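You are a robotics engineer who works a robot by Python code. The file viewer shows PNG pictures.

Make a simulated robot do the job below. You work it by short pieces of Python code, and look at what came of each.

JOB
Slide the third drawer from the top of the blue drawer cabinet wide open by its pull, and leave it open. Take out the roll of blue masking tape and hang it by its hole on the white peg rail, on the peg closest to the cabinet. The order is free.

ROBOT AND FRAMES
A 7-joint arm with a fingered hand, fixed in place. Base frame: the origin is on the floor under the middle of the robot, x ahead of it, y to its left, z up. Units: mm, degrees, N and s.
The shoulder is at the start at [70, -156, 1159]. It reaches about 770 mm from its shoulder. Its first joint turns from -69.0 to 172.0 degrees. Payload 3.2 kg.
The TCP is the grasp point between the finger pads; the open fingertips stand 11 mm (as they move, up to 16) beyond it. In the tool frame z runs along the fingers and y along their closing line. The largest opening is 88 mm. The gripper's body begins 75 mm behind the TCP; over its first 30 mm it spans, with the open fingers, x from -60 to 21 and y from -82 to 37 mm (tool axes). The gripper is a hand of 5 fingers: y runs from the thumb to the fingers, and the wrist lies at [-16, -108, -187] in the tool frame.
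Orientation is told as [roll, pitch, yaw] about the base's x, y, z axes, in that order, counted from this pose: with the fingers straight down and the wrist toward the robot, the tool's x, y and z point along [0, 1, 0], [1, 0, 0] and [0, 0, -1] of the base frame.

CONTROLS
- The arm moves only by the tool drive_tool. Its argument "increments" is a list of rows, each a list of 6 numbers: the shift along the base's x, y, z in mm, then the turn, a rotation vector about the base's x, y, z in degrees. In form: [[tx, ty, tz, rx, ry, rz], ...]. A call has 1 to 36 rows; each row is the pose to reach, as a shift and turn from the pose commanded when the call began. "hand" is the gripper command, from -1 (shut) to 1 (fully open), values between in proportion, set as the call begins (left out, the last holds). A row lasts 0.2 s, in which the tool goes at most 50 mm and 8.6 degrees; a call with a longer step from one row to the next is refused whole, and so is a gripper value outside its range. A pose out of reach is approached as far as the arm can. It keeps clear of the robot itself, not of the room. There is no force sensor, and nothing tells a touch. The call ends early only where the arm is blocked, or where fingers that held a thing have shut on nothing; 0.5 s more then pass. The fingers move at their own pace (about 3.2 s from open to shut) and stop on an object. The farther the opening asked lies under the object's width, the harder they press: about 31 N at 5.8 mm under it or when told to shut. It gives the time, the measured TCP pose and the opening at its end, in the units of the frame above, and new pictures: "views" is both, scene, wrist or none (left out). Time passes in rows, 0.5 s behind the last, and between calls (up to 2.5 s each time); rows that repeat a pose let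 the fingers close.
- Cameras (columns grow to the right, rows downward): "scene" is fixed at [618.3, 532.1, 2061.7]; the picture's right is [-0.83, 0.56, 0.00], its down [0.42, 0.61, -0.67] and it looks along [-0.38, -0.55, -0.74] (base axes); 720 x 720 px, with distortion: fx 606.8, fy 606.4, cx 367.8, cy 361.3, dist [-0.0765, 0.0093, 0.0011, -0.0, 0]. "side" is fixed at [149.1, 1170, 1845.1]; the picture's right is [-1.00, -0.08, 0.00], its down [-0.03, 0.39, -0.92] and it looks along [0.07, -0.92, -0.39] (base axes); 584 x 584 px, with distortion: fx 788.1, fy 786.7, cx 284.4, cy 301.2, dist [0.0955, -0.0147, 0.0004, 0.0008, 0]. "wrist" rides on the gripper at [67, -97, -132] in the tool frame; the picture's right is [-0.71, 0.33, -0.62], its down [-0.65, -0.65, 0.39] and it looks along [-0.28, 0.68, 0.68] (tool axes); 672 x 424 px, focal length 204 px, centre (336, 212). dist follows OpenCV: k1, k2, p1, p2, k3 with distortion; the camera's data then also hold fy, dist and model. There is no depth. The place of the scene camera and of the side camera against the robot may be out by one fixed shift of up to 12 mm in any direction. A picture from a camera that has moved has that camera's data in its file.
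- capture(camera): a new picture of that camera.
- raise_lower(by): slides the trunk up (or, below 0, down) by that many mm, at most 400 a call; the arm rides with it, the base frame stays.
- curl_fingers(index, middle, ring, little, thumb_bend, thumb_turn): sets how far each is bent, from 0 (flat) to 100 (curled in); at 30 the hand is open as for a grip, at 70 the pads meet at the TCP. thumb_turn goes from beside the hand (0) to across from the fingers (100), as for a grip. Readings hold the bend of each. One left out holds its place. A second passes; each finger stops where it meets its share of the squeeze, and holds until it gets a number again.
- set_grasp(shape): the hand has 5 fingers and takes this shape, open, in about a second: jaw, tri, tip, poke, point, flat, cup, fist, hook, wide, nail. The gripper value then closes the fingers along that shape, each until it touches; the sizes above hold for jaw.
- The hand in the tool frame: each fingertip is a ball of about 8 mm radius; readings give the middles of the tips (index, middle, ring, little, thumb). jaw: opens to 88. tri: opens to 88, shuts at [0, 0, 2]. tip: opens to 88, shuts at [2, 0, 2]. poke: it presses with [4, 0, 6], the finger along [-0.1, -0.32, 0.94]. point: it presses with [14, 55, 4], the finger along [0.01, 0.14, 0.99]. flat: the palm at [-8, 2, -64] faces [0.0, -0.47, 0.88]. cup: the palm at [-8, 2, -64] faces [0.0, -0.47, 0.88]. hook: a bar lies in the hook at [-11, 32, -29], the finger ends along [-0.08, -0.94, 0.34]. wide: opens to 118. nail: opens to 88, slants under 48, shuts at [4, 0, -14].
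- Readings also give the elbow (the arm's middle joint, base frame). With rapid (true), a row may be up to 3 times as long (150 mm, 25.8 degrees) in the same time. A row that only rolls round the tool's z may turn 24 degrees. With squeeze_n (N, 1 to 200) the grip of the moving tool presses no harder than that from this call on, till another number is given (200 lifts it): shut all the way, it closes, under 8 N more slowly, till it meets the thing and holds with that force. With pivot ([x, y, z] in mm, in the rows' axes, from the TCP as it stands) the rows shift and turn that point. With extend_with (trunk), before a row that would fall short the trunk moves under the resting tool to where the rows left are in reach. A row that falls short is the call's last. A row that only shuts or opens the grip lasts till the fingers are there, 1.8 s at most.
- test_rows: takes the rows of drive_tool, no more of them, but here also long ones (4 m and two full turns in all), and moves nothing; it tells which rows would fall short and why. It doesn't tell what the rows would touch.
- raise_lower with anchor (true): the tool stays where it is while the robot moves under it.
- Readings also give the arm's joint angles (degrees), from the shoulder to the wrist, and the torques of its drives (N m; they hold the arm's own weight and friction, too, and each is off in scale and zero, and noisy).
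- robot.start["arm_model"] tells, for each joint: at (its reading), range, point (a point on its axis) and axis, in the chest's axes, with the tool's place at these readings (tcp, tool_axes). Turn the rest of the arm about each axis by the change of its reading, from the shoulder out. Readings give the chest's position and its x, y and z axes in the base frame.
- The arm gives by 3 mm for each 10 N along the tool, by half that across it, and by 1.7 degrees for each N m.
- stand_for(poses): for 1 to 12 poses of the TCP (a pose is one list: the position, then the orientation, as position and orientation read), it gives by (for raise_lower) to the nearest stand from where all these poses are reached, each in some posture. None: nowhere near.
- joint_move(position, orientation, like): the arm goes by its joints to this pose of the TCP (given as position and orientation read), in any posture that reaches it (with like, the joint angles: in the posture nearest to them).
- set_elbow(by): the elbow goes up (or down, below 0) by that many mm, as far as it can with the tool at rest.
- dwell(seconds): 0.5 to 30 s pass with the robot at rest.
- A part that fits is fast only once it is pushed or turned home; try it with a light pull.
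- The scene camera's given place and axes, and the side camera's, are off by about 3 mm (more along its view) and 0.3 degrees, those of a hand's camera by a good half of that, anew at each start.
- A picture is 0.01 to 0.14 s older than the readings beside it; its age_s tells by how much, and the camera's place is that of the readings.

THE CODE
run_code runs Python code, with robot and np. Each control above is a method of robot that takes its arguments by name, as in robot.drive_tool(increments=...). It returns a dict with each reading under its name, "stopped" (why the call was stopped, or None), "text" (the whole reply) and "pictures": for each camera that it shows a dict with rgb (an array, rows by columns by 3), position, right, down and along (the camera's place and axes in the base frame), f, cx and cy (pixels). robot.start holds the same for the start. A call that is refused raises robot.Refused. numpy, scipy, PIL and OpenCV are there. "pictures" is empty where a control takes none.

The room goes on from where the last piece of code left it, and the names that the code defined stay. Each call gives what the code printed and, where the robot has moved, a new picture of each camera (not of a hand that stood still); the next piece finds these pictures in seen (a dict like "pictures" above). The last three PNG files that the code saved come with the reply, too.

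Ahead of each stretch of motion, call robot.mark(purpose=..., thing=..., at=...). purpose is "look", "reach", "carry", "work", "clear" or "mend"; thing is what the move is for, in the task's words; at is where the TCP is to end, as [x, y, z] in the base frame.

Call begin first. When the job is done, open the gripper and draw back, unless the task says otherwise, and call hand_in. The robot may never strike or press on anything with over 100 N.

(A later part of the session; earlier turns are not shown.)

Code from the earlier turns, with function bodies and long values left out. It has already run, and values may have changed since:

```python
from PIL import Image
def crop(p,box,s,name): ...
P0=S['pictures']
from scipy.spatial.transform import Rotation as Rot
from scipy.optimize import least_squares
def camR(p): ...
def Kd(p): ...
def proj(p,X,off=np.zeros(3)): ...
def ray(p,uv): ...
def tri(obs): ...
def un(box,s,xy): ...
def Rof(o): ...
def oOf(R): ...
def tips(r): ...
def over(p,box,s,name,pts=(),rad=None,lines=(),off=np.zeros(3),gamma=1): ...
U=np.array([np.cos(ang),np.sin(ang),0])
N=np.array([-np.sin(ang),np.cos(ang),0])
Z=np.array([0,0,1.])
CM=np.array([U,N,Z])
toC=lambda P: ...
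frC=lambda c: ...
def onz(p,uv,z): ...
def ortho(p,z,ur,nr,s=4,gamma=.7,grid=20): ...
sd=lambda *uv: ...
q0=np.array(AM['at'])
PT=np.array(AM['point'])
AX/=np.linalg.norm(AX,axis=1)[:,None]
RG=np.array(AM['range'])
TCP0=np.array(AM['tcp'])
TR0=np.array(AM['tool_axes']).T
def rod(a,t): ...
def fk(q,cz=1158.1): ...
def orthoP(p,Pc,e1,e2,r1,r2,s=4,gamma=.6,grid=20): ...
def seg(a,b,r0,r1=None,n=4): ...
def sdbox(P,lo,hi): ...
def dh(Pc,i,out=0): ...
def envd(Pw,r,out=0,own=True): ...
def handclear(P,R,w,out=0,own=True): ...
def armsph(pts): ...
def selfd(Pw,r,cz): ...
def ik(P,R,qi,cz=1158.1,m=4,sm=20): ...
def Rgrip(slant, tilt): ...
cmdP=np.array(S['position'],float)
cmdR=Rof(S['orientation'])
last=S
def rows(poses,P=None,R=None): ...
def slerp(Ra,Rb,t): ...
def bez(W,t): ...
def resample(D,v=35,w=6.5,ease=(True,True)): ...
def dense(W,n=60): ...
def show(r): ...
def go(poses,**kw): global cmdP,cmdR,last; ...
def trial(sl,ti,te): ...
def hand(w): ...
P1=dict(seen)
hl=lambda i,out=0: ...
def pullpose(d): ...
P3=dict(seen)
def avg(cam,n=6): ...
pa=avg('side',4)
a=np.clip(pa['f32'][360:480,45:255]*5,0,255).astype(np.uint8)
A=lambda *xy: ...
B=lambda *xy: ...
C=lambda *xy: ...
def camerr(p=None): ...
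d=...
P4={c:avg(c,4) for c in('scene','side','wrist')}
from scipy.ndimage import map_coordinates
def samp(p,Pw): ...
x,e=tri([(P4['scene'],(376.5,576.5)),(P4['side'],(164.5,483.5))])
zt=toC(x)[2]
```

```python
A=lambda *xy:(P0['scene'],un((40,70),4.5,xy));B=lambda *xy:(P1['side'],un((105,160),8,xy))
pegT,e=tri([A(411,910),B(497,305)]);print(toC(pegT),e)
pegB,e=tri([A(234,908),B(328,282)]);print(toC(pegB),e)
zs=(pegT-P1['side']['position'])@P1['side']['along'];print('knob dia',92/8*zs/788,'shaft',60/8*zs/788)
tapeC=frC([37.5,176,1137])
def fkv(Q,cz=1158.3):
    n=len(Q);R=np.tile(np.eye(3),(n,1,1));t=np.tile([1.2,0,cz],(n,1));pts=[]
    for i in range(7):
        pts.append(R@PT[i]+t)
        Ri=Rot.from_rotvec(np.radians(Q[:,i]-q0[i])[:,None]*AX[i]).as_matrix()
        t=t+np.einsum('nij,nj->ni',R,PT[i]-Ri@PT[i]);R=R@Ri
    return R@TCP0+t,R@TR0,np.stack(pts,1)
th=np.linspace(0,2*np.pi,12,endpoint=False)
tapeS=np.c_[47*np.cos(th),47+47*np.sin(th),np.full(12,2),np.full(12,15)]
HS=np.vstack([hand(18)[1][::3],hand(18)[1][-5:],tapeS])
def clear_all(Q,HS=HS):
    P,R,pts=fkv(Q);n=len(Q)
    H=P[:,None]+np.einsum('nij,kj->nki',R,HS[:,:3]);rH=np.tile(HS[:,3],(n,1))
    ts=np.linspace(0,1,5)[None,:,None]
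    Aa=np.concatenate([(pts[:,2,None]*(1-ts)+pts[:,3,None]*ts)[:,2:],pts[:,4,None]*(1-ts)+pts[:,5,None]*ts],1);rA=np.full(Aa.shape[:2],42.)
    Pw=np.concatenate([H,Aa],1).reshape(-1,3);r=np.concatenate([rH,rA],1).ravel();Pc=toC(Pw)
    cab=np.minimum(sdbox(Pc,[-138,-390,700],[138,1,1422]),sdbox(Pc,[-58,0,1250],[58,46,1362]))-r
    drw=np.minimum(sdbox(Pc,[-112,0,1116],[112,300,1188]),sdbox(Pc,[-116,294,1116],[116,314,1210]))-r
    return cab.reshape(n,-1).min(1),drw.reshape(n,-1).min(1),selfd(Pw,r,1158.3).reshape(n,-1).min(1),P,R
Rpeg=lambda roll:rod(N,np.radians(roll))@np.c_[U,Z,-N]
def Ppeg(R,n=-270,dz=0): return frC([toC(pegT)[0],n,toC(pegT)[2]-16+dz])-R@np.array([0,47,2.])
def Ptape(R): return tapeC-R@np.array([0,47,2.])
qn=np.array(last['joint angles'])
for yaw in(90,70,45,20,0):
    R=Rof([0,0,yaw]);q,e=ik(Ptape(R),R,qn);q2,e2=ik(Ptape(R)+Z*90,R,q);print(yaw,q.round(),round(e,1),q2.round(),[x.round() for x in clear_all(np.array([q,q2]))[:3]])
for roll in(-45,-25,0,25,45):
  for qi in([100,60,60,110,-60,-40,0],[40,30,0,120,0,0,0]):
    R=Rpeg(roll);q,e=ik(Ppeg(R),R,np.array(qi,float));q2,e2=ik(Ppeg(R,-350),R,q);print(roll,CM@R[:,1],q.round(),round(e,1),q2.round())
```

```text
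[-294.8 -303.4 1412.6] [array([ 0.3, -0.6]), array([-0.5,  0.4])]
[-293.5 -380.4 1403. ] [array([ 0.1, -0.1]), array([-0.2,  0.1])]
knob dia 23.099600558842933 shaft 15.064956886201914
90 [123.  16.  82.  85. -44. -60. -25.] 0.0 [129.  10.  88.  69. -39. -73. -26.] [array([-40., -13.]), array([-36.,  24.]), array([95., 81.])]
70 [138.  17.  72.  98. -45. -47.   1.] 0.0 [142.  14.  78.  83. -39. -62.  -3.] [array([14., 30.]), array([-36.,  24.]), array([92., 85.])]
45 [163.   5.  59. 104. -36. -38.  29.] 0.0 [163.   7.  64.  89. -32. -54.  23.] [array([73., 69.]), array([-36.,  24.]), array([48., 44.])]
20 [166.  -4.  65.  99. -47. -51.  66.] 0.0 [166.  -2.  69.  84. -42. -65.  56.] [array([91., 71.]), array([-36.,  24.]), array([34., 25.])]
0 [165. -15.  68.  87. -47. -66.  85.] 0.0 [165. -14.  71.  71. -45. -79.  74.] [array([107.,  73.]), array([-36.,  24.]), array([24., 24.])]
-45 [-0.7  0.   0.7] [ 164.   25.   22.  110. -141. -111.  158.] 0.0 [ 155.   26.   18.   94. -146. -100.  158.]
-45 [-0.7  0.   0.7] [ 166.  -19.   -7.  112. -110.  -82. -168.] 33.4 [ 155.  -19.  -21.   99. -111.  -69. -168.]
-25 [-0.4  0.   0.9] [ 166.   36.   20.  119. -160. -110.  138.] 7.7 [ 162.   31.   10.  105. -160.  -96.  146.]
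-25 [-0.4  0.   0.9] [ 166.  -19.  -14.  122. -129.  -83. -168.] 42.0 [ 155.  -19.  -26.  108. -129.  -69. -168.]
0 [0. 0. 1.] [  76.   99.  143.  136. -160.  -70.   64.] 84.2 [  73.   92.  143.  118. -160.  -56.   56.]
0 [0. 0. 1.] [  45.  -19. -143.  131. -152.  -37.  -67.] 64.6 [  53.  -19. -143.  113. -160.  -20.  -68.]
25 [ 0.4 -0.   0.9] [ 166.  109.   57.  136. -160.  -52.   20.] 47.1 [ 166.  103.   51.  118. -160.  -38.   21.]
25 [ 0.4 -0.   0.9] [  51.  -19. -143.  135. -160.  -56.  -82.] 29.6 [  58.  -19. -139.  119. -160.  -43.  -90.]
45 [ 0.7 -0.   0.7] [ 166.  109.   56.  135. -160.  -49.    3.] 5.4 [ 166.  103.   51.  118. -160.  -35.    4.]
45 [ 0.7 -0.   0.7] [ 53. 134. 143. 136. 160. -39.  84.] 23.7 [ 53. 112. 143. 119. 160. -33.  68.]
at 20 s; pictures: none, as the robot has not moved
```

```python
def axes_at(q):
    R=np.eye(3);ax=[]
    for i in range(7): ax.append(R@AX[i]);R=R@rod(AX[i],np.radians(q[i]-q0[i]))
    return np.array(ax)
A0=axes_at(np.zeros(7)).round();print(A0.tolist())
p_,RT0,pts_=fk(np.zeros(7),0);SH=pts_[1].copy();e0=pts_[3]-SH;f0=pts_[5]-pts_[3];WT=np.array([-16.1,-107.7,-186.8])
q4s=np.linspace(12,150,300);dd=np.array([np.linalg.norm(e0+rod(A0[3],np.radians(a))@f0) for a in q4s]);print(dd[[0,-1]])
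RV=lambda a,t:Rot.from_rotvec(np.asarray(t)[:,None]*a).as_matrix()
def allik(P,R,cz=1158.3,step=3):
    w=P+R@WT-SH-Z*cz;L=np.linalg.norm(w)
    if L>dd[0] or L<dd[-1]: return np.zeros((0,7))
    q4=np.interp(-L,-dd,q4s);v0=e0+rod(A0[3],np.radians(q4))@f0
    q3=np.radians(np.arange(-147,148,step));v=RV(A0[2],q3)@v0;out=[]
    s2=A0[1][0];rr=np.hypot(v[:,1],v[:,2]);ph=np.arctan2(v[:,2],v[:,1]);ok=np.abs(w[1])<=rr
    q3,v,rr,ph=q3[ok],v[ok],rr[ok],ph[ok]
    if not ok.any(): return np.zeros((0,7))
    for sg in(1,-1):
        q2=(sg*np.arccos(w[1]/rr)-ph)*s2;q2=(q2+np.pi)%(2*np.pi)-np.pi
        v2=np.einsum('nij,nj->ni',RV(A0[1],q2),v);q1=np.arctan2(w[2],w[0])-np.arctan2(v2[:,2],v2[:,0]);q1=(q1+2)%(2*np.pi)-2
        R4=RV(A0[0],q1)@RV(A0[1],q2)@RV(A0[2],q3)@rod(A0[3],np.radians(q4))
        E=Rot.from_matrix(np.transpose(R4,(0,2,1))@R@RT0.T).as_euler('ZYZ',degrees=True)
        for fl in(0,1):
            Ef=E*[1,1-2*fl,1]+[180*fl,0,180*fl];Ef=(Ef+180)%360-180
            out.append(np.c_[np.degrees(np.c_[q1,q2,q3]),np.full(len(q1),q4),Ef*[A0[4][2],A0[5][1],A0[6][2]]])
    Q=np.vstack(out);return Q[marg(Q)>0]
marg=lambda Q:np.minimum(Q-RG[:,0],RG[:,1]-Q).min(1)
R=Rof([0,0,45]);Q=allik(Ptape(R),R);Pq,Rq,_=fkv(Q);print(len(Q),np.abs(Pq-Ptape(R)).max(),np.abs(Rq-R).max().round(3))
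for cz in(1158,1050,950):
  for roll in range(-180,180,15):
    R=Rpeg(roll);Q=allik(Ppeg(R),R,cz);s=''
    for sg in(-1,1):
        Qs=Q[Q[:,5]*sg>0]
        if len(Qs): i=marg(Qs).argmax();s+=' | %2d %s'%(marg(Qs)[i],Qs[i].round())
    print(cz,roll,s)
```

```text
[[0.0, -1.0, 0.0], [-1.0, 0.0, -0.0], [0.0, -0.0, -1.0], [0.0, 1.0, -0.0], [0.0, -0.0, -1.0], [-0.0, -1.0, 0.0], [0.0, -0.0, -1.0]]
[553.8 203.7]
56 0.5723064596614904 0.001
1158 -180  | 10 [ 158.   38.   66.   69. -100. -105. -127.] | 10 [158.  38.  66.  69.  80. 105.  53.]
1158 -165  |  9 [ 159.   30.   57.   65.  -98. -106. -137.] |  9 [159.  30.  57.  65.  82. 106.  43.]
1158 -150  |  9 [ 160.   23.   48.   63.  -96. -106. -146.] |  9 [160.  23.  48.  63.  84. 106.  34.]
1158 -135  |  9 [ 160.   17.   39.   65.  -95. -105. -154.] |  9 [160.  17.  39.  65.  85. 105.  26.]
1158 -120  |  9 [ 160.   14.   33.   69.  -96. -105. -161.] |  9 [160.  14.  33.  69.  84. 105.  19.]
1158 -105  |  4 [ 164.    3.   18.   76.  -89.  -97. -167.] |  9 [160.  12.  30.  76.  78. 106.  12.]
1158 -90  |  8 [161.  12.  27.  83.  72. 106.   5.]
1158 -75  |  3 [  76.   24.  144.   92.  122. -111.  109.] |  7 [162.  13.  24.  92.  65. 107.  -1.]
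1158 -60  |  6 [  71.   33.  141.  101.  124. -107.   99.] |  6 [164.  15.  21. 101.  56. 107.  -9.]
1158 -45  | 10 [  70.   45.  135.  110.  132. -105.   93.] | 10 [ 70.  45. 135. 110. -48. 105. -87.]
1158 -30  | 14 [  69.   58.  132.  118.  138. -100.   86.] | 14 [ 69.  58. 132. 118. -42. 100. -94.]
1158 -15  | 17 [ 69.  71. 129. 126. 146. -93.  81.] | 18 [ 89.  74. 108. 126. -29.  96. -94.]
1158 0  | 10 [ 64.  83. 135. 132. 154. -83.  75.] | 12 [ -31.   97. -132.  132.  -21.   87.  -98.]
1158 15  |  3 [ -16.   83. -141.  136.  161.  -69.   60.] |  8 [ -19.   83. -138.  136.  -19.   69. -119.]
1158 30  |  6 [ -10.   71. -138.  137.   -6.   55. -148.]
1158 45  |  1 [   9.   61. -144.  136. -162.  -52.   -8.] |  8 [ -47.   75.  -96.  136.   14.   47. -163.]
1158 60  | 12 [   2.   70. -132.  132. -142.  -54.  -25.] | 12 [   2.   70. -132.  132.   38.   54.  155.]
1158 75  | 18 [   1.   78. -126.  125. -126.  -59.  -42.] | 18 [   1.   78. -126.  125.   54.   59.  138.]
1158 90  | 26 [  -3.   88. -120.  118. -114.  -66.  -57.] | 26 [  -3.   88. -120.  118.   66.   66.  123.]
1158 105  | 34 [ -11.   97. -111.  109. -106.  -73.  -70.] | 34 [ -11.   97. -111.  109.   74.   73.  110.]
1158 120  | 34 [ -11.  107. -111.  100. -101.  -80.  -82.] | 34 [ -11.  107. -111.  100.   79.   80.   98.]
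1158 135  | 29 [  -9.  118. -117.   91.  -96.  -86.  -93.] | 29 [  -9.  118. -117.   91.   84.   86.   87.]
1158 150  | 20 [ -16.  126. -111.   83.  -97.  -94. -105.] | 20 [ -16.  126. -111.   83.   83.   94.   75.]
1158 165  | 13 [ -21.  134. -108.   75. -101. -101. -116.] | 13 [ -21.  134. -108.   75.   79.  101.   64.]
1050 -180 
1050 -165 
1050 -150 
1050 -135 
1050 -120 
1050 -105  |  8 [155. -15. -15.  39. -57. -88. 164.] | 15 [154.  -1.  21.  39.  86.  99. -13.]
1050 -90  |  9 [ 156.   10.   36.   57. -117. -105.  162.] | 12 [158.   7.  30.  57.  69. 102. -17.]
1050 -75  |  9 [ 160.   14.   33.   71. -124. -104.  157.] |  9 [160.  14.  33.  71.  56. 104. -23.]
1050 -60  | 11 [  94.   28.  135.   84.  133. -104.   95.] | 11 [ 94.  28. 135.  84. -47. 104. -85.]
1050 -45  | 15 [ 91.  39. 132.  96. 139. -99.  85.] | 15 [ 91.  39. 132.  96. -41.  99. -95.]
1050 -30  | 17 [ 90.  50. 129. 106. 147. -94.  77.] | 20 [  92.   52.  126.  106.  -31.   95. -102.]
1050 -15  | 10 [ 84.  59. 135. 114. 153. -85.  65.] | 27 [  97.   64.  120.  114.  -22.   88. -109.]
1050 0  |  1 [ 77.  67. 144. 120. 163. -75.  52.] | 24 [ -26.  106. -120.  120.   -5.   80. -106.]
1050 15  | 21 [ -18.   99. -123.  122.    1.   66. -125.]
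1050 30  | 22 [ -11.   94. -123.  122.   14.   56. -149.]
1050 45  | 17 [   1.   93. -129.  118. -147.  -51.    4.] |  0 [  90.  -22. -144.  118.  -12.   74.   82.]
1050 60  | 32 [  -9.   96. -114.  112. -128.  -53.  -23.] | 18 [114.  84. 126. 112.  50.  57. 154.]
1050 75  | 41 [ -14.  101. -105.  103. -114.  -60.  -45.] | 37 [-27. 101. -90. 103.  65.  62. 134.]
1050 90  | 38 [ -25.  109.  -90.   92. -107.  -70.  -64.] | 38 [-25. 109. -90.  92.  73.  70. 116.]
1050 105  | 28 [ -23.  118.  -90.   81. -103.  -80.  -80.] | 28 [-23. 118. -90.  81.  77.  80. 100.]
1050 120  | 22 [ 148.   51.  105.   67. -111.  -93.  -96.] | 22 [148.  51. 105.  67.  69.  93.  84.]
1050 135  | 17 [ 152.   40.   99.   52. -111.  -98. -111.] | 17 [152.  40.  99.  52.  69.  98.  69.]
1050 150  | 16 [ 144.   -6. -126.   32.  103.  -98. -156.] | 16 [ 145.   -6. -123.   32.  -80.   98.   24.]
1050 165 
950 -180 
950 -165 
950 -150 
950 -135 
950 -120 
950 -105 
950 -90 
950 -75  | 21 [ 148.    3.   42.   29. -131.  -93.  132.] | 21 [148.   3.  42.  29.  49.  93. -48.]
950 -60  | 19 [116.  20. 126.  57. 143. -96.  97.] | 19 [116.  20. 126.  57. -37.  96. -83.]
950 -45  | 18 [111.  30. 126.  74. 146. -92.  83.] | 22 [113.  31. 123.  74. -32.  93. -95.]
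950 -30  | 15 [104.  38. 132.  86. 148. -85.  68.] | 27 [ 112.   42.  120.   86.  -25.   88. -107.]
950 -15  |  9 [ 98.  44. 138.  95. 155. -77.  52.] | 33 [ 118.   54.  111.   95.  -13.   81. -115.]
950 0  |  0 [   1.  130. -144.  101. -164.  -69.   81.] | 42 [ 128.   62.  102.  101.   -2.   72. -126.]
950 15  |  3 [   6.  122. -144.  103. -160.  -57.   60.] | 34 [ -28.  112. -102.  103.   13.   62. -137.]
950 30  | 14 [   2.  114. -132.  101. -150.  -50.   30.] | 19 [  -3.  113. -126.  101.   30.   51. -153.]
950 45  | 31 [  -9.  112. -114.   95. -133.  -49.   -4.] | 12 [115.  64. 135.  95.  36.  61. 159.]
950 60  | 32 [ 137.   64.  114.   86. -126.  -62.  -39.] | 30 [137.  64. 114.  86.  54.  62. 141.]
950 75  | 29 [ 140.   56.  117.   74. -120.  -71.  -61.] | 29 [140.  56. 117.  74.  60.  71. 119.]
950 90  | 25 [ 144.   45.  120.   57. -120.  -81.  -81.] | 25 [144.  45. 120.  57.  60.  81.  99.]
950 105  | 18 [ 151.    2. -126.   29.  123.  -85. -125.] | 18 [ 151.    2. -126.   29.  -57.   85.   55.]
950 120 
950 135 
950 150 
950 165
at 20 s; pictures: none, as the robot has not moved
```

```python
def branch(Q): return Q[(Q[:,0]>60)&(Q[:,2]>0)&(Q[:,5]<0)&(Q[:,4]<40)]
for cz in(1158,1110,1050):
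  for roll in (30,45,55,65,75,90,105):
    s=''
    for n in(-275,-350):
        R=Rpeg(roll);Q=branch(allik(Ppeg(R,n),R,cz))
        if len(Q): i=marg(Q).argmax();s+=' | %2d %s q3 %d..%d'%(marg(Q)[i],Q[i].round(),Q[:,2].min(),Q[:,2].max())
    print(cz,roll,s)
```

```text
1158 30 
1158 45  |  0 [ 170.  110.   51.  135. -164.  -49.    4.] q3 51..51
1158 55  | 11 [ 155.  106.   69.  132. -149.  -47.   -9.] q3 57..144 | 12 [ 157.  100.   60.  116. -152.  -35.   -8.] q3 51..144
1158 65  | 15 [ 153.  103.   75.  129. -135.  -50.  -25.] q3 63..144 | 28 [ 139.   97.   81.  113. -135.  -36.  -27.] q3 54..144
1158 75  | 19 [ 148.   99.   84.  125. -124.  -54.  -39.] q3 66..144 | 34 [ 134.   94.   90.  109. -122.  -42.  -45.] q3 57..144
1158 90  | 27 [ 140.   92.   96.  117. -113.  -64.  -57.] q3 69..144 | 41 [ 127.   87.  102.  102. -112.  -54.  -66.] q3 59..144
1158 105  | 35 [ 132.   83.  108.  109. -109.  -76.  -72.] q3 69..144 | 41 [ 129.   79.  105.   94. -109.  -67.  -81.] q3 59..144
1110 30 
1110 45  |  7 [ 160.   98.   66.  128. -156.  -50.    7.] q3 57..144 |  3 [ 164.   93.   54.  112. -161.  -37.   11.] q3 51..144
1110 55  | 19 [ 148.   97.   81.  125. -142.  -49.  -10.] q3 63..144 | 20 [ 147.   92.   75.  109. -143.  -37.  -11.] q3 54..144
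1110 65  | 23 [ 146.   94.   87.  121. -129.  -52.  -27.] q3 66..144 | 35 [ 133.   90.   93.  105. -128.  -40.  -32.] q3 57..144
1110 75  | 28 [ 141.   90.   96.  115. -120.  -58.  -42.] q3 69..144 | 42 [ 128.   86.  102.  101. -118.  -47.  -50.] q3 59..144
1110 90  | 36 [ 134.   82.  108.  107. -112.  -69.  -61.] q3 72..144 | 39 [ 130.   79.  105.   92. -110.  -59.  -70.] q3 59..144
1110 105  | 33 [ 135.   73.  111.   97. -110.  -81.  -76.] q3 72..144 | 37 [ 132.   70.  108.   82. -109.  -72.  -86.] q3 59..144
1050 30 
1050 45  | 16 [ 151.   88.   81.  117. -147.  -51.    3.] q3 63..144 | 14 [  96.   82.  132.  102. -149.  -41.   -4.] q3 54..144
1050 55  | 29 [ 140.   86.   96.  113. -135.  -53.  -16.] q3 66..144 | 30 [ 139.   82.   90.   98. -134.  -40.  -21.] q3 57..144
1050 65  | 35 [ 132.   83.  108.  108. -124.  -57.  -33.] q3 69..144 | 40 [ 129.   79.  105.   93. -122.  -46.  -41.] q3 59..144
1050 75  | 36 [ 133.   78.  111.  102. -118.  -64.  -48.] q3 72..144 | 39 [ 130.   75.  108.   87. -115.  -53.  -57.] q3 59..144
1050 90  | 32 [ 135.   70.  114.   92. -113.  -75.  -67.] q3 72..144 | 36 [ 133.   66.  111.   76. -111.  -65.  -77.] q3 63..144
1050 105  | 29 [ 139.   60.  114.   80. -113.  -86.  -83.] q3 72..144 | 32 [ 136.   55.  114.   62. -113.  -77.  -94.] q3 57..144
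at 20 s; pictures: none, as the robot has not moved
```

```python
OUT=313
def drawerd(Pw,r):
    Pc=toC(Pw)
    return {'wR':(sdbox(Pc,[-102,-60,1120],[-98,296,1188])-r).min(),'wL':(sdbox(Pc,[98,-60,1120],[103,296,1188])-r).min(),
            'front':(sdbox(Pc,[-116,OUT-21,1116],[118,OUT+1,1210])-r).min(),'h3':(dh(Pc,2,OUT)-r).min(),'cab':min((sdbox(Pc,[-138,-390,700],[138,1,1422])-r).min(),(dh(Pc,0)-r).min(),(dh(Pc,1)-r).min())}
def Rtape(yaw,lean=0):
    R=Rof([0,0,yaw]);return rod(R[:,1],np.radians(-lean))@R
Rt=Rtape(55,7);print('x axis (index side should go down)',Rt[:,0].round(2).tolist())
Pt=tapeC-Rt[:,1]*47;Pt[2]=1139.5
Ph=Pt+Z*45
W=[(cmdP,cmdR),(cmdP+Z*75-U*35+N*2,cmdR),(frC([-35,335,1310]),slerp(cmdR,Rt,.25)),(Pt+Z*175+N*20,slerp(cmdR,Rt,.85)),(Ph,Rt)]
path=resample(dense(W),32,7.5)
q=np.array(last['joint angles'])
for P,R in [(cmdP,cmdR)]+path:
    H=np.vstack(hand(34));print(toC(P),{k:round(v) for k,v in drawerd(P+H[:,:3]@R.T,H[:,3]).items()})
print(len(path),robot.test_rows(increments=rows(path+[(Pt,Rt)]))['text'][:300])
```

```text
x axis (index side should go down) [-0.81, 0.57, -0.12]
[  -9.9  357.8 1159.2] {'wR': 61, 'wL': 103, 'front': 12, 'h3': 7, 'cab': 258}
[ -14.3  357.9 1169.2] {'wR': 62, 'wL': 107, 'front': 12, 'h3': 12, 'cab': 260}
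[ -21.5  356.6 1189.6] {'wR': 66, 'wL': 115, 'front': 10, 'h3': 10, 'cab': 261}
[ -28.4  349.8 1219. ] {'wR': 76, 'wL': 127, 'front': 13, 'h3': 28, 'cab': 261}
[ -30.9  338.  1242.2] {'wR': 83, 'wL': 127, 'front': 31, 'h3': 49, 'cab': 256}
[ -30.8  325.  1257.2] {'wR': 89, 'wL': 126, 'front': 37, 'h3': 65, 'cab': 247}
[ -29.7  311.3 1267.5] {'wR': 95, 'wL': 125, 'front': 39, 'h3': 78, 'cab': 234}
[ -27.9  297.  1274.3] {'wR': 99, 'wL': 124, 'front': 43, 'h3': 89, 'cab': 221}
[ -25.8  282.4 1278.3] {'wR': 101, 'wL': 124, 'front': 48, 'h3': 96, 'cab': 208}
[ -23.5  267.3 1279.8] {'wR': 101, 'wL': 123, 'front': 51, 'h3': 102, 'cab': 194}
[ -21.   252.1 1278.6] {'wR': 99, 'wL': 120, 'front': 54, 'h3': 108, 'cab': 181}
[ -18.5  236.7 1274.8] {'wR': 96, 'wL': 115, 'front': 59, 'h3': 114, 'cab': 165}
[ -16.   221.2 1267.9] {'wR': 90, 'wL': 108, 'front': 64, 'h3': 119, 'cab': 147}
[ -13.6  205.8 1257.1] {'wR': 82, 'wL': 99, 'front': 72, 'h3': 122, 'cab': 129}
[ -11.3  190.6 1240.9] {'wR': 71, 'wL': 87, 'front': 81, 'h3': 123, 'cab': 108}
[  -9.5  176.6 1215.9] {'wR': 60, 'wL': 74, 'front': 89, 'h3': 125, 'cab': 90}
[  -8.9  170.2 1195.2] {'wR': 54, 'wL': 68, 'front': 93, 'h3': 125, 'cab': 81}
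[  -8.8  168.1 1184.5] {'wR': 51, 'wL': 64, 'front': 95, 'h3': 124, 'cab': 75}
17 every row is in reach
fingertips at the last pose, as now bent (base frame): [[367.0, 204.0, 1138.0], [387.0, 199.0, 1137.0], [396.0, 181.0, 1141.0], [408.0, 173.0, 1157.0], [366.0, 186.0, 1137.0]]
at 20 s; pictures: scene, wrist, side
```

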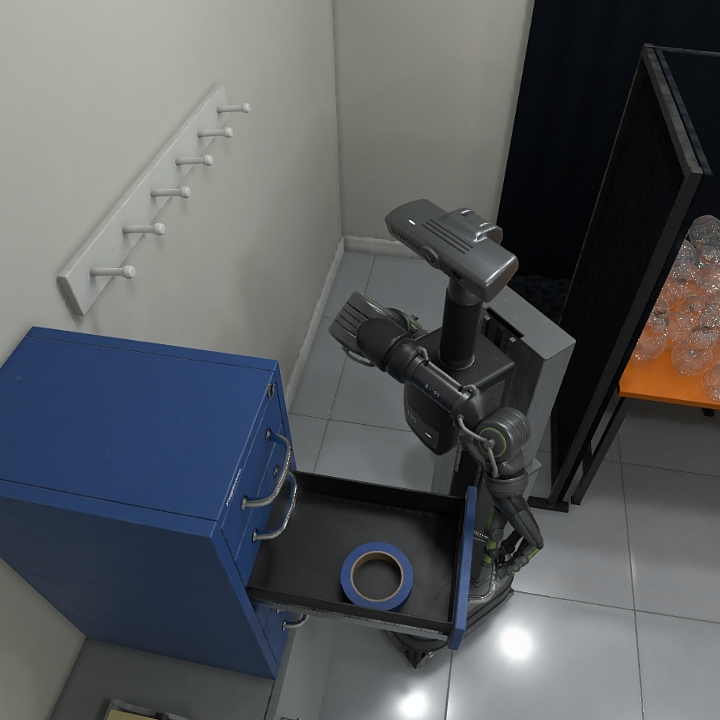

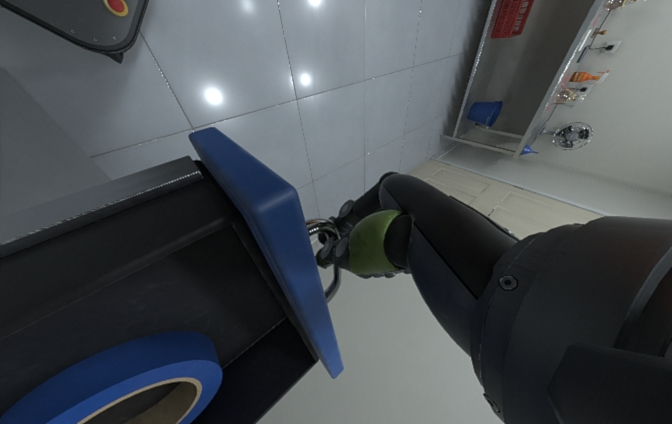

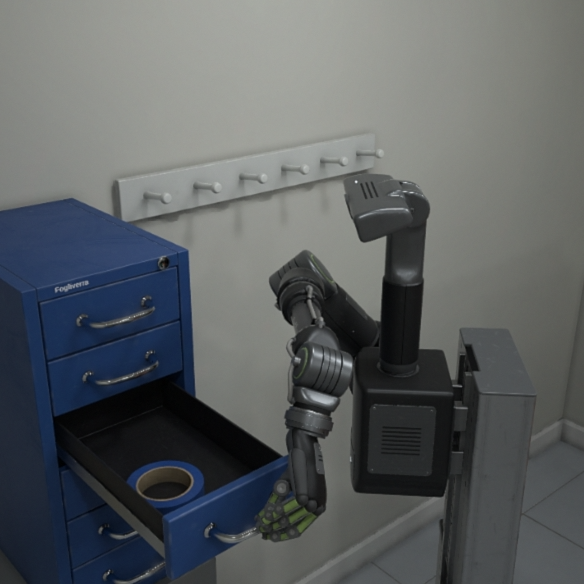

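```python
robot.mark(purpose='clear',thing='pull of the third drawer from the top',at=[float(v) for v in cmdP])
r=go([(cmdP,cmdR)],hand=-1+2*36/88)
if r['grip_width']>26 and not r['stopped']:
    robot.mark(purpose='reach',thing='roll of blue masking tape',at=[float(v) for v in Pt])
    r=go(path)
    if not r['stopped']:
        last=robot.set_grasp(shape='tri');show(last)
```

```text
stopped None | t 22.2 pos [235.4, 325.5, 1160.1] C [  -8.4  358.4 1160.1] ori [-42.8, 30.2, 135.6] w 35.9
 err C [1.6 0.6 0.9] rot [-0.3 -0.   0.2]
 q [142.0, -13.7, 96.2, 87.4, -62.5, -56.2, -50.4] tau [4.85, 8.44, 4.4, -4.63, -0.3, 0.57, -0.04] chest 1158.0
 bend [54.0, 54.0, 54.0, 56.0, 53.0, 100.0] tips [[9.5, 24.8, 2.7], [-10.2, 24.8, 3.3], [-28.3, 25.5, 1.5], [-43.7, 23.9, -12.8], [0.0, -26.6, 2.1]]
stopped None | t 26.6 pos [371.2, 194.8, 1183.4] C [  -5.7  169.9 1183.4] ori [-7.1, 0.0, 55.2] w 35.9
 err C [ 3.1  1.8 -1.1] rot [-0.1 -0.1  0.2]
 q [148.0, 11.3, 75.1, 95.9, -54.8, -54.5, 24.4] tau [7.71, 3.98, 4.28, -5.26, -0.27, 0.56, -0.04] chest 1159.2
 bend [54.0, 54.0, 54.0, 56.0, 53.0, 100.0] tips [[9.5, 24.8, 2.7], [-10.2, 24.8, 3.3], [-28.3, 25.5, 1.5], [-43.7, 23.9, -12.8], [0.0, -26.6, 2.1]]
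stopped None | t 27.5 pos [371.0, 194.8, 1183.1] C [  -5.9  170.  1183.1] ori [-7.1, 0.1, 55.3] w 86.7
 err C [ 3.   2.  -1.4] rot [-0.1 -0.   0.3]
 q [148.0, 11.3, 75.1, 95.9, -54.9, -54.5, 24.4] tau [8.41, 4.61, 4.21, -5.22, -0.32, 0.62, -0.01] chest 1159.1
 bend [31.0, 31.0, 92.0, 93.0, 30.0, 98.0] tips [[10.0, 49.4, -0.4], [-9.8, 52.2, 2.7], [-28.7, -4.0, -43.2], [-41.7, -8.0, -48.9], [-0.3, -51.7, 2.8]]
at 28 s; pictures: scene, wrist, side
```

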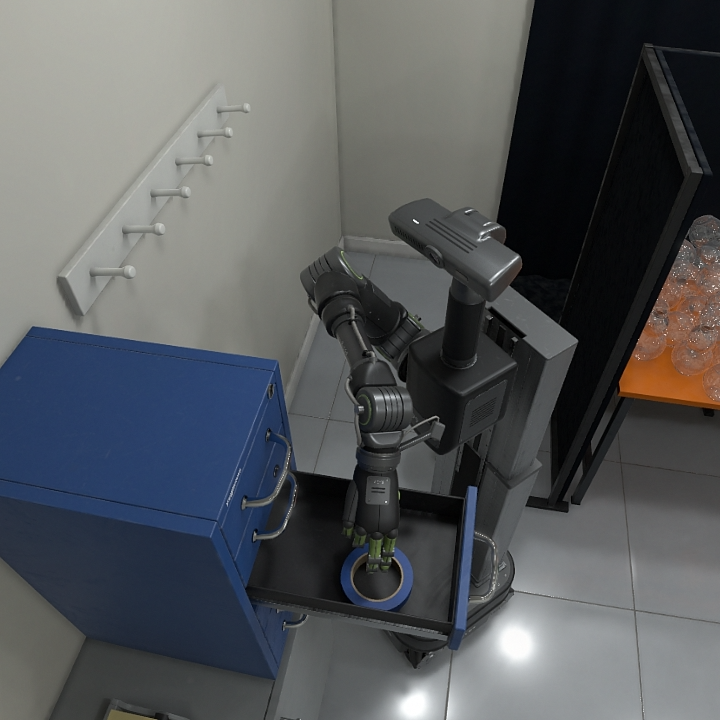

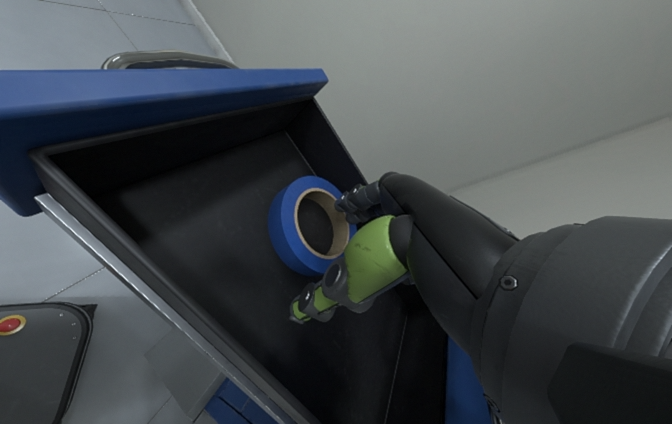

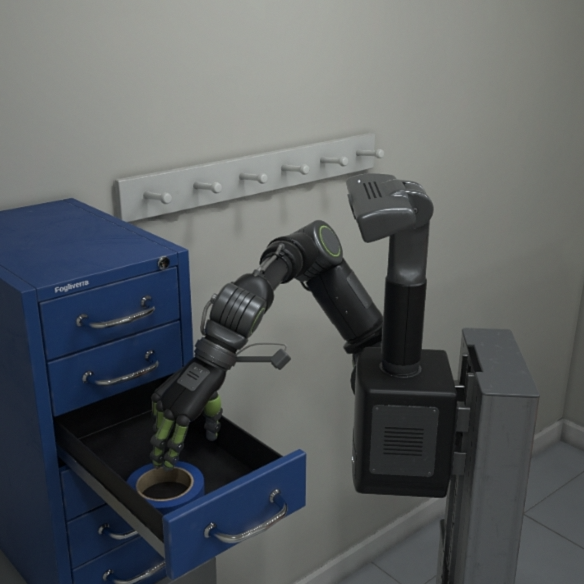

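```python
P5=dict(seen)
def circ(c,ax,r,n=72):
    ax=ax/np.linalg.norm(ax);a=np.cross(ax,[.3,.5,.8]);a/=np.linalg.norm(a);b=np.cross(ax,a);t=np.linspace(0,2*np.pi,n+1)
    return c+r*(np.cos(t)[:,None]*a+np.sin(t)[:,None]*b)
def tapelines(c,ax): return [circ(c+ax*12,ax,56),circ(c+ax*12,ax,38),circ(c-ax*12,ax,56),circ(c-ax*12,ax,38)]
def corepts(p,c,ax):
    # edge between the tan core and the blue face, along radial lines
    out=[]
    for d in circ(np.zeros(3),ax,1,72)[:-1]:
        rs=np.arange(34,50,.2);v=samp(p,c+rs[:,None]*d);g=v[:,2]-v[:,0]
        if g[-8:].mean()<30 or g.min()>3: continue
        thv=(g[-15:].mean()+g.min())/2;i=np.where(g<thv)[0]
        if len(i) and i[-1]<len(rs)-10 and v[max(i[-1]-6,0),0]>60: out.append(proj(p,c+rs[i[-1]]*d)[0])
    return np.array(out)
c0=tapeC+Z*12
E={c:corepts(P5[c],c0,Z) for c in P5};RY={c:np.array([ray(P5[c],uv) for uv in E[c]]) for c in E}
def res(x,cams):
    out=[]
    for c in cams:
        o=P5[c]['position'];d=RY[c];Pp=o+d*((x[2]-o[2])/d[:,2])[:,None];out.append(np.linalg.norm(Pp-x[:3],axis=1)-x[3])
    return np.concatenate(out)
for cams in(['scene','side'],['scene','wrist'],['scene','side','wrist']):
    s=least_squares(res,np.r_[c0,41],args=(cams,),loss='soft_l1',f_scale=.5);print(cams,[len(E[c]) for c in cams],toC(s.x[:3]),s.x[3].round(1),np.median(abs(s.fun)).round(2))
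print('camerr',camerr(P5['wrist']))
L=tapelines(s.x[:3]-Z*12,Z)
over(P5['wrist'],(250,160,420,330),6,'a.png',tips(last),8,L,gamma=.5)
over(P5['side'],(110,360,260,520),6,'b.png',tips(last),8,L,gamma=.5)
over(P5['scene'],(320,490,440,620),7,'c.png',tips(last),8,L,gamma=.5)
```

```text
['scene', 'side'] [60, 48] [  36.8  176.9 1149.1] 41.2 0.48
['scene', 'wrist'] [60, 45] [  37.3  177.6 1151.7] 41.2 0.49
['scene', 'side', 'wrist'] [60, 48, 45] [  38.1  178.1 1150.4] 41.3 0.63
camerr [ 2.2  1.7 -0.3]
at 28 s; pictures: a.png, b.png, c.png
```

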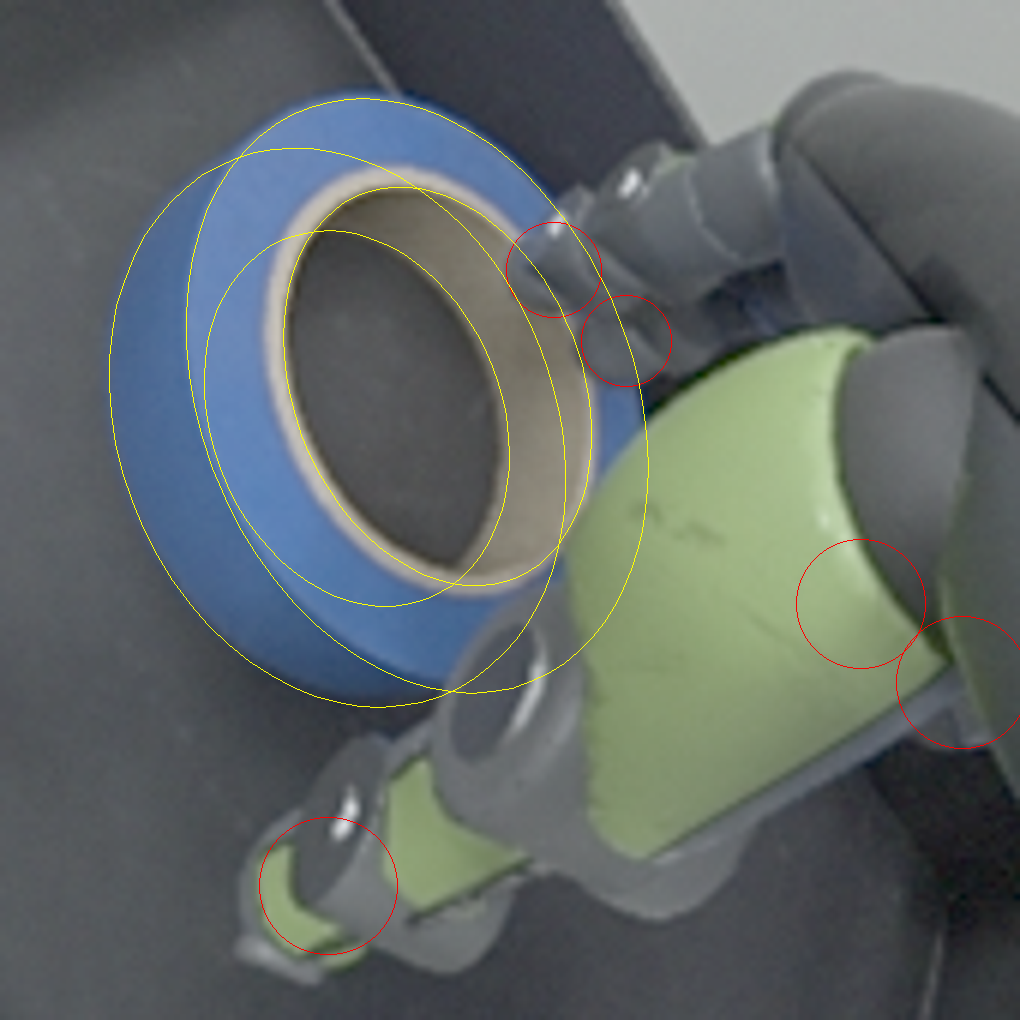

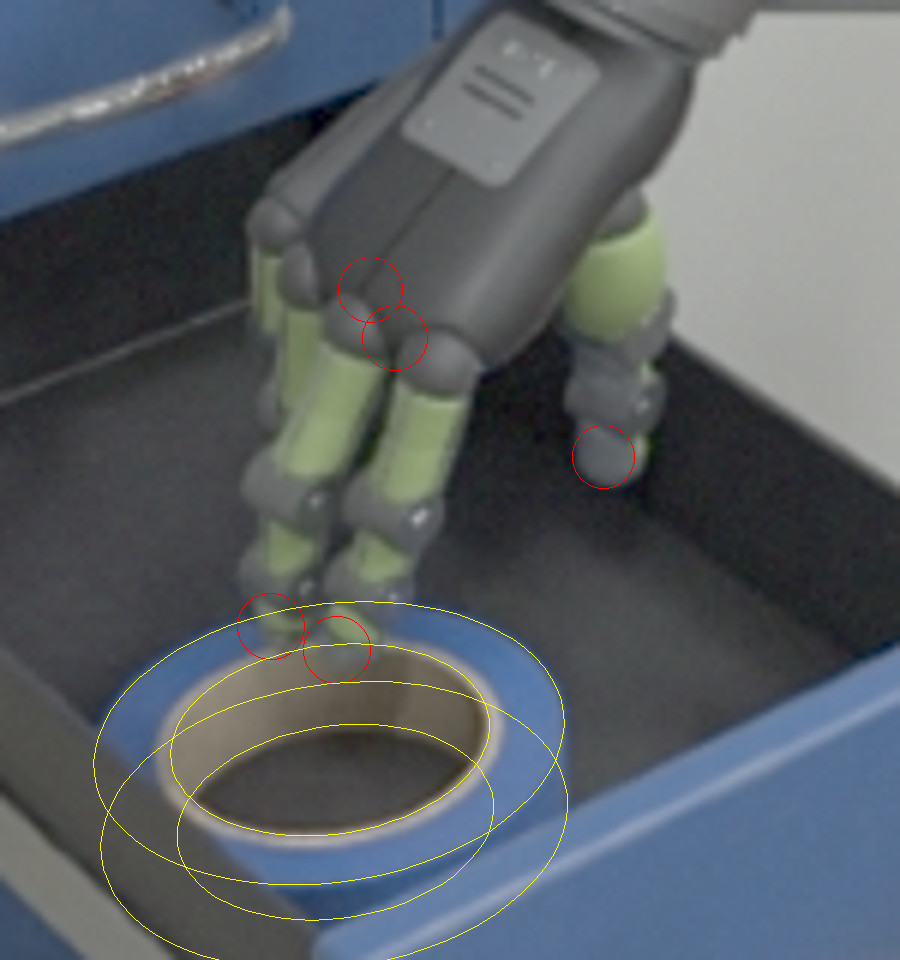

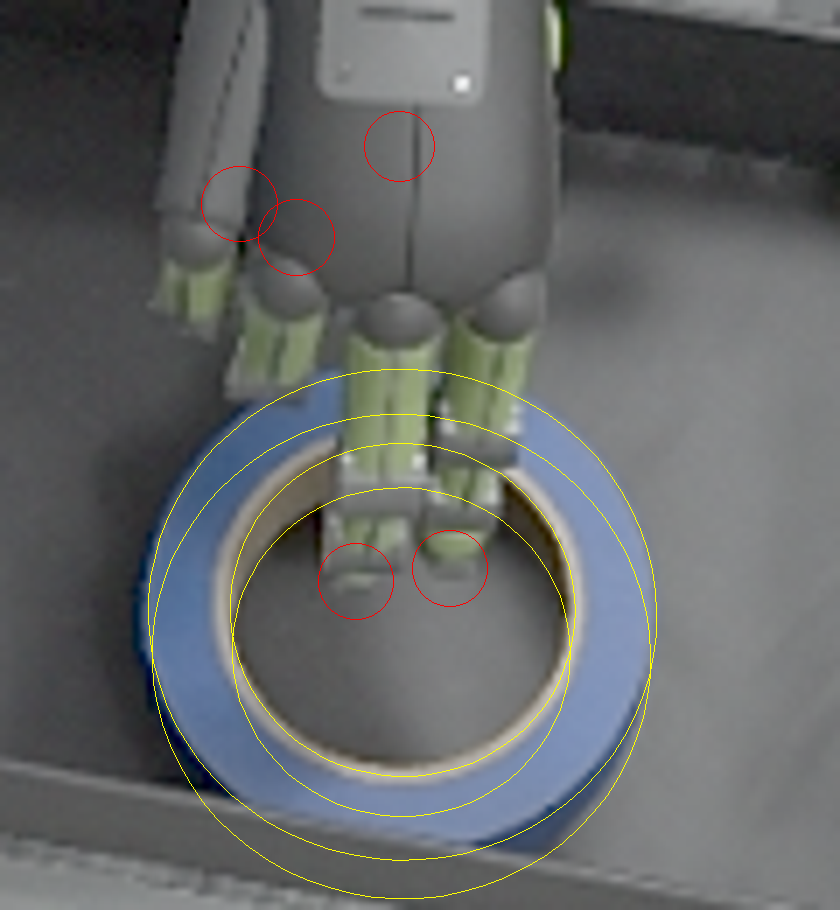

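```python
BIAS=np.array([2.2,1.2,-.7])@CM
tapeC=frC([37.8,177.6,1138.5])
Pt=tapeC-Rt[:,1]*46;Pt[2]=1140.7;Pt=Pt-BIAS
robot.mark(purpose='reach',thing='roll of blue masking tape',at=[float(v) for v in Pt+BIAS])
r=go(resample(dense([(cmdP,cmdR),(Pt,Rt)],5),9),hand=-1+2*40/88)
if not r['stopped']:
    r=go([(Pt,Rt)],hand=-1)
```

```text
stopped None | t 29.3 pos [370.6, 194.5, 1140.9] C [  -6.4  170.1 1140.9] ori [-7.1, 0.1, 55.3] w 38.7
 err C [ 3.4  1.5 -0.5] rot [-0.1 -0.   0.3]
 q [147.2, 11.5, 71.7, 102.6, -59.4, -48.0, 29.5] tau [7.96, 4.92, 4.48, -4.87, -0.38, 0.5, 0.04] chest 1159.3
 bend [53.0, 52.0, 95.0, 96.0, 52.0, 100.0] tips [[9.9, 25.9, 3.5], [-10.3, 27.4, 3.1], [-27.9, -3.6, -47.0], [-42.7, -6.4, -52.7], [0.2, -28.7, 2.1]]
stopped None | t 32.4 pos [370.6, 194.3, 1140.9] C [  -6.5  170.  1140.9] ori [-7.1, 0.1, 55.2] w 14.1
 err C [ 3.2  1.3 -0.5] rot [-0.1 -0.   0.2]
 q [147.2, 11.5, 71.7, 102.6, -59.4, -48.0, 29.4] tau [8.12, 4.68, 4.37, -5.22, -0.31, 0.59, -0.04] chest 1159.3
 bend [67.0, 66.0, 98.0, 99.0, 63.0, 100.0] tips [[9.7, 11.9, 2.5], [-8.9, 14.0, 2.8], [-28.4, -3.9, -50.2], [-41.1, -6.9, -56.1], [-1.2, -13.8, 1.4]]
at 32 s; pictures: scene, wrist, side
```

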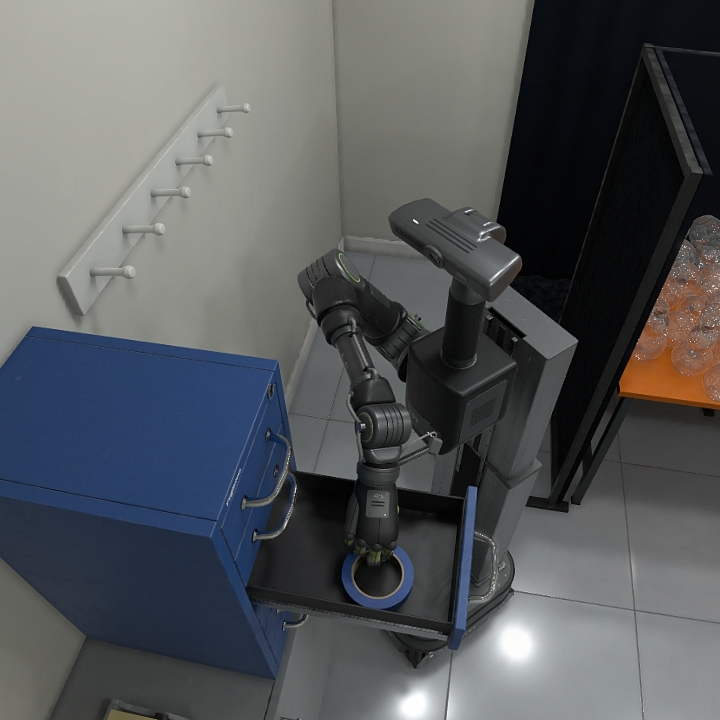

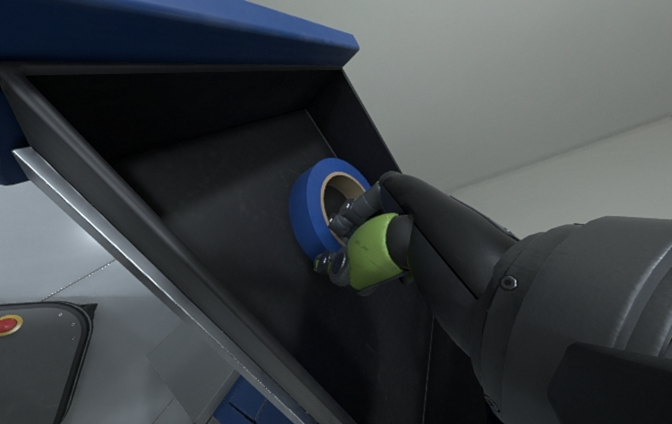

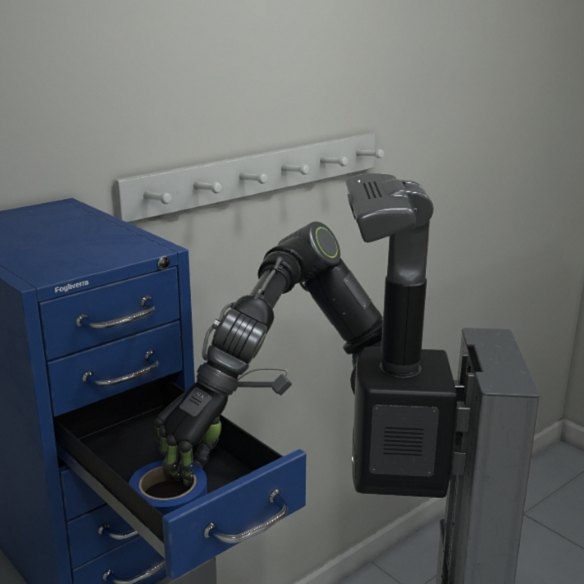

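```python
P6=dict(seen)
def fittape(PP,c,ax,cams=('scene','side','wrist'),it=3,wts={'scene':1,'side':.7,'wrist':1}):
    # c: centre of the face toward the hand; ax: its outward normal
    for _ in range(it):
        E={k:corepts(PP[k],c,ax) for k in cams};E={k:v for k,v in E.items() if len(v)>5};RY={k:np.array([ray(PP[k],uv) for uv in E[k]]) for k in E}
        a=np.cross(ax,[.3,.5,.8]);a/=np.linalg.norm(a);b=np.cross(ax,a)
        def nn(x): n=ax+x[3]*a+x[4]*b;return n/np.linalg.norm(n)
        def res(x):
            n=nn(x);out=[]
            for k in E:
                o=PP[k]['position'];d=RY[k];Pp=o+d*(((x[:3]-o)@n)/(d@n))[:,None];out.append(wts[k]*(np.linalg.norm(Pp-x[:3],axis=1)-41.2))
            return np.concatenate(out)
        s=least_squares(res,np.r_[c,0,0],loss='soft_l1',f_scale=.4,x_scale=[1,1,1,.02,.02]);c,ax=s.x[:3],nn(s.x)
    print({k:len(E[k]) for k in E},'res',np.median(abs(s.fun)).round(2))
    return c,ax
c,ax=fittape(P6,tapeC+Z*12,Z)
Pa=cmdP+BIAS;Ra=Rof(last['orientation'])
print(toC(c),(CM@ax).round(3).tolist(),'in tool',(c-12*ax-Pa)@Ra,(ax@Ra).round(3).tolist())
L=tapelines(c-12*ax,ax)
over(P6['wrist'],(270,140,420,300),6.5,'a.png',tips(last),8,L,gamma=.5)
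over(P6['side'],(110,400,240,520),7,'b.png',tips(last),8,L,gamma=.5)
over(P6['scene'],(320,500,440,620),7,'c.png',tips(last),8,L,gamma=.5)
```

```text
{'scene': 54, 'side': 44, 'wrist': 35} res 0.52
[  32.8  178.  1149.9] [-0.006, 0.023, 1.0] in tool [ 1.1 41.2  2.6] [-0.1, -0.004, -0.995]
at 32 s; pictures: a.png, b.png, c.png
```

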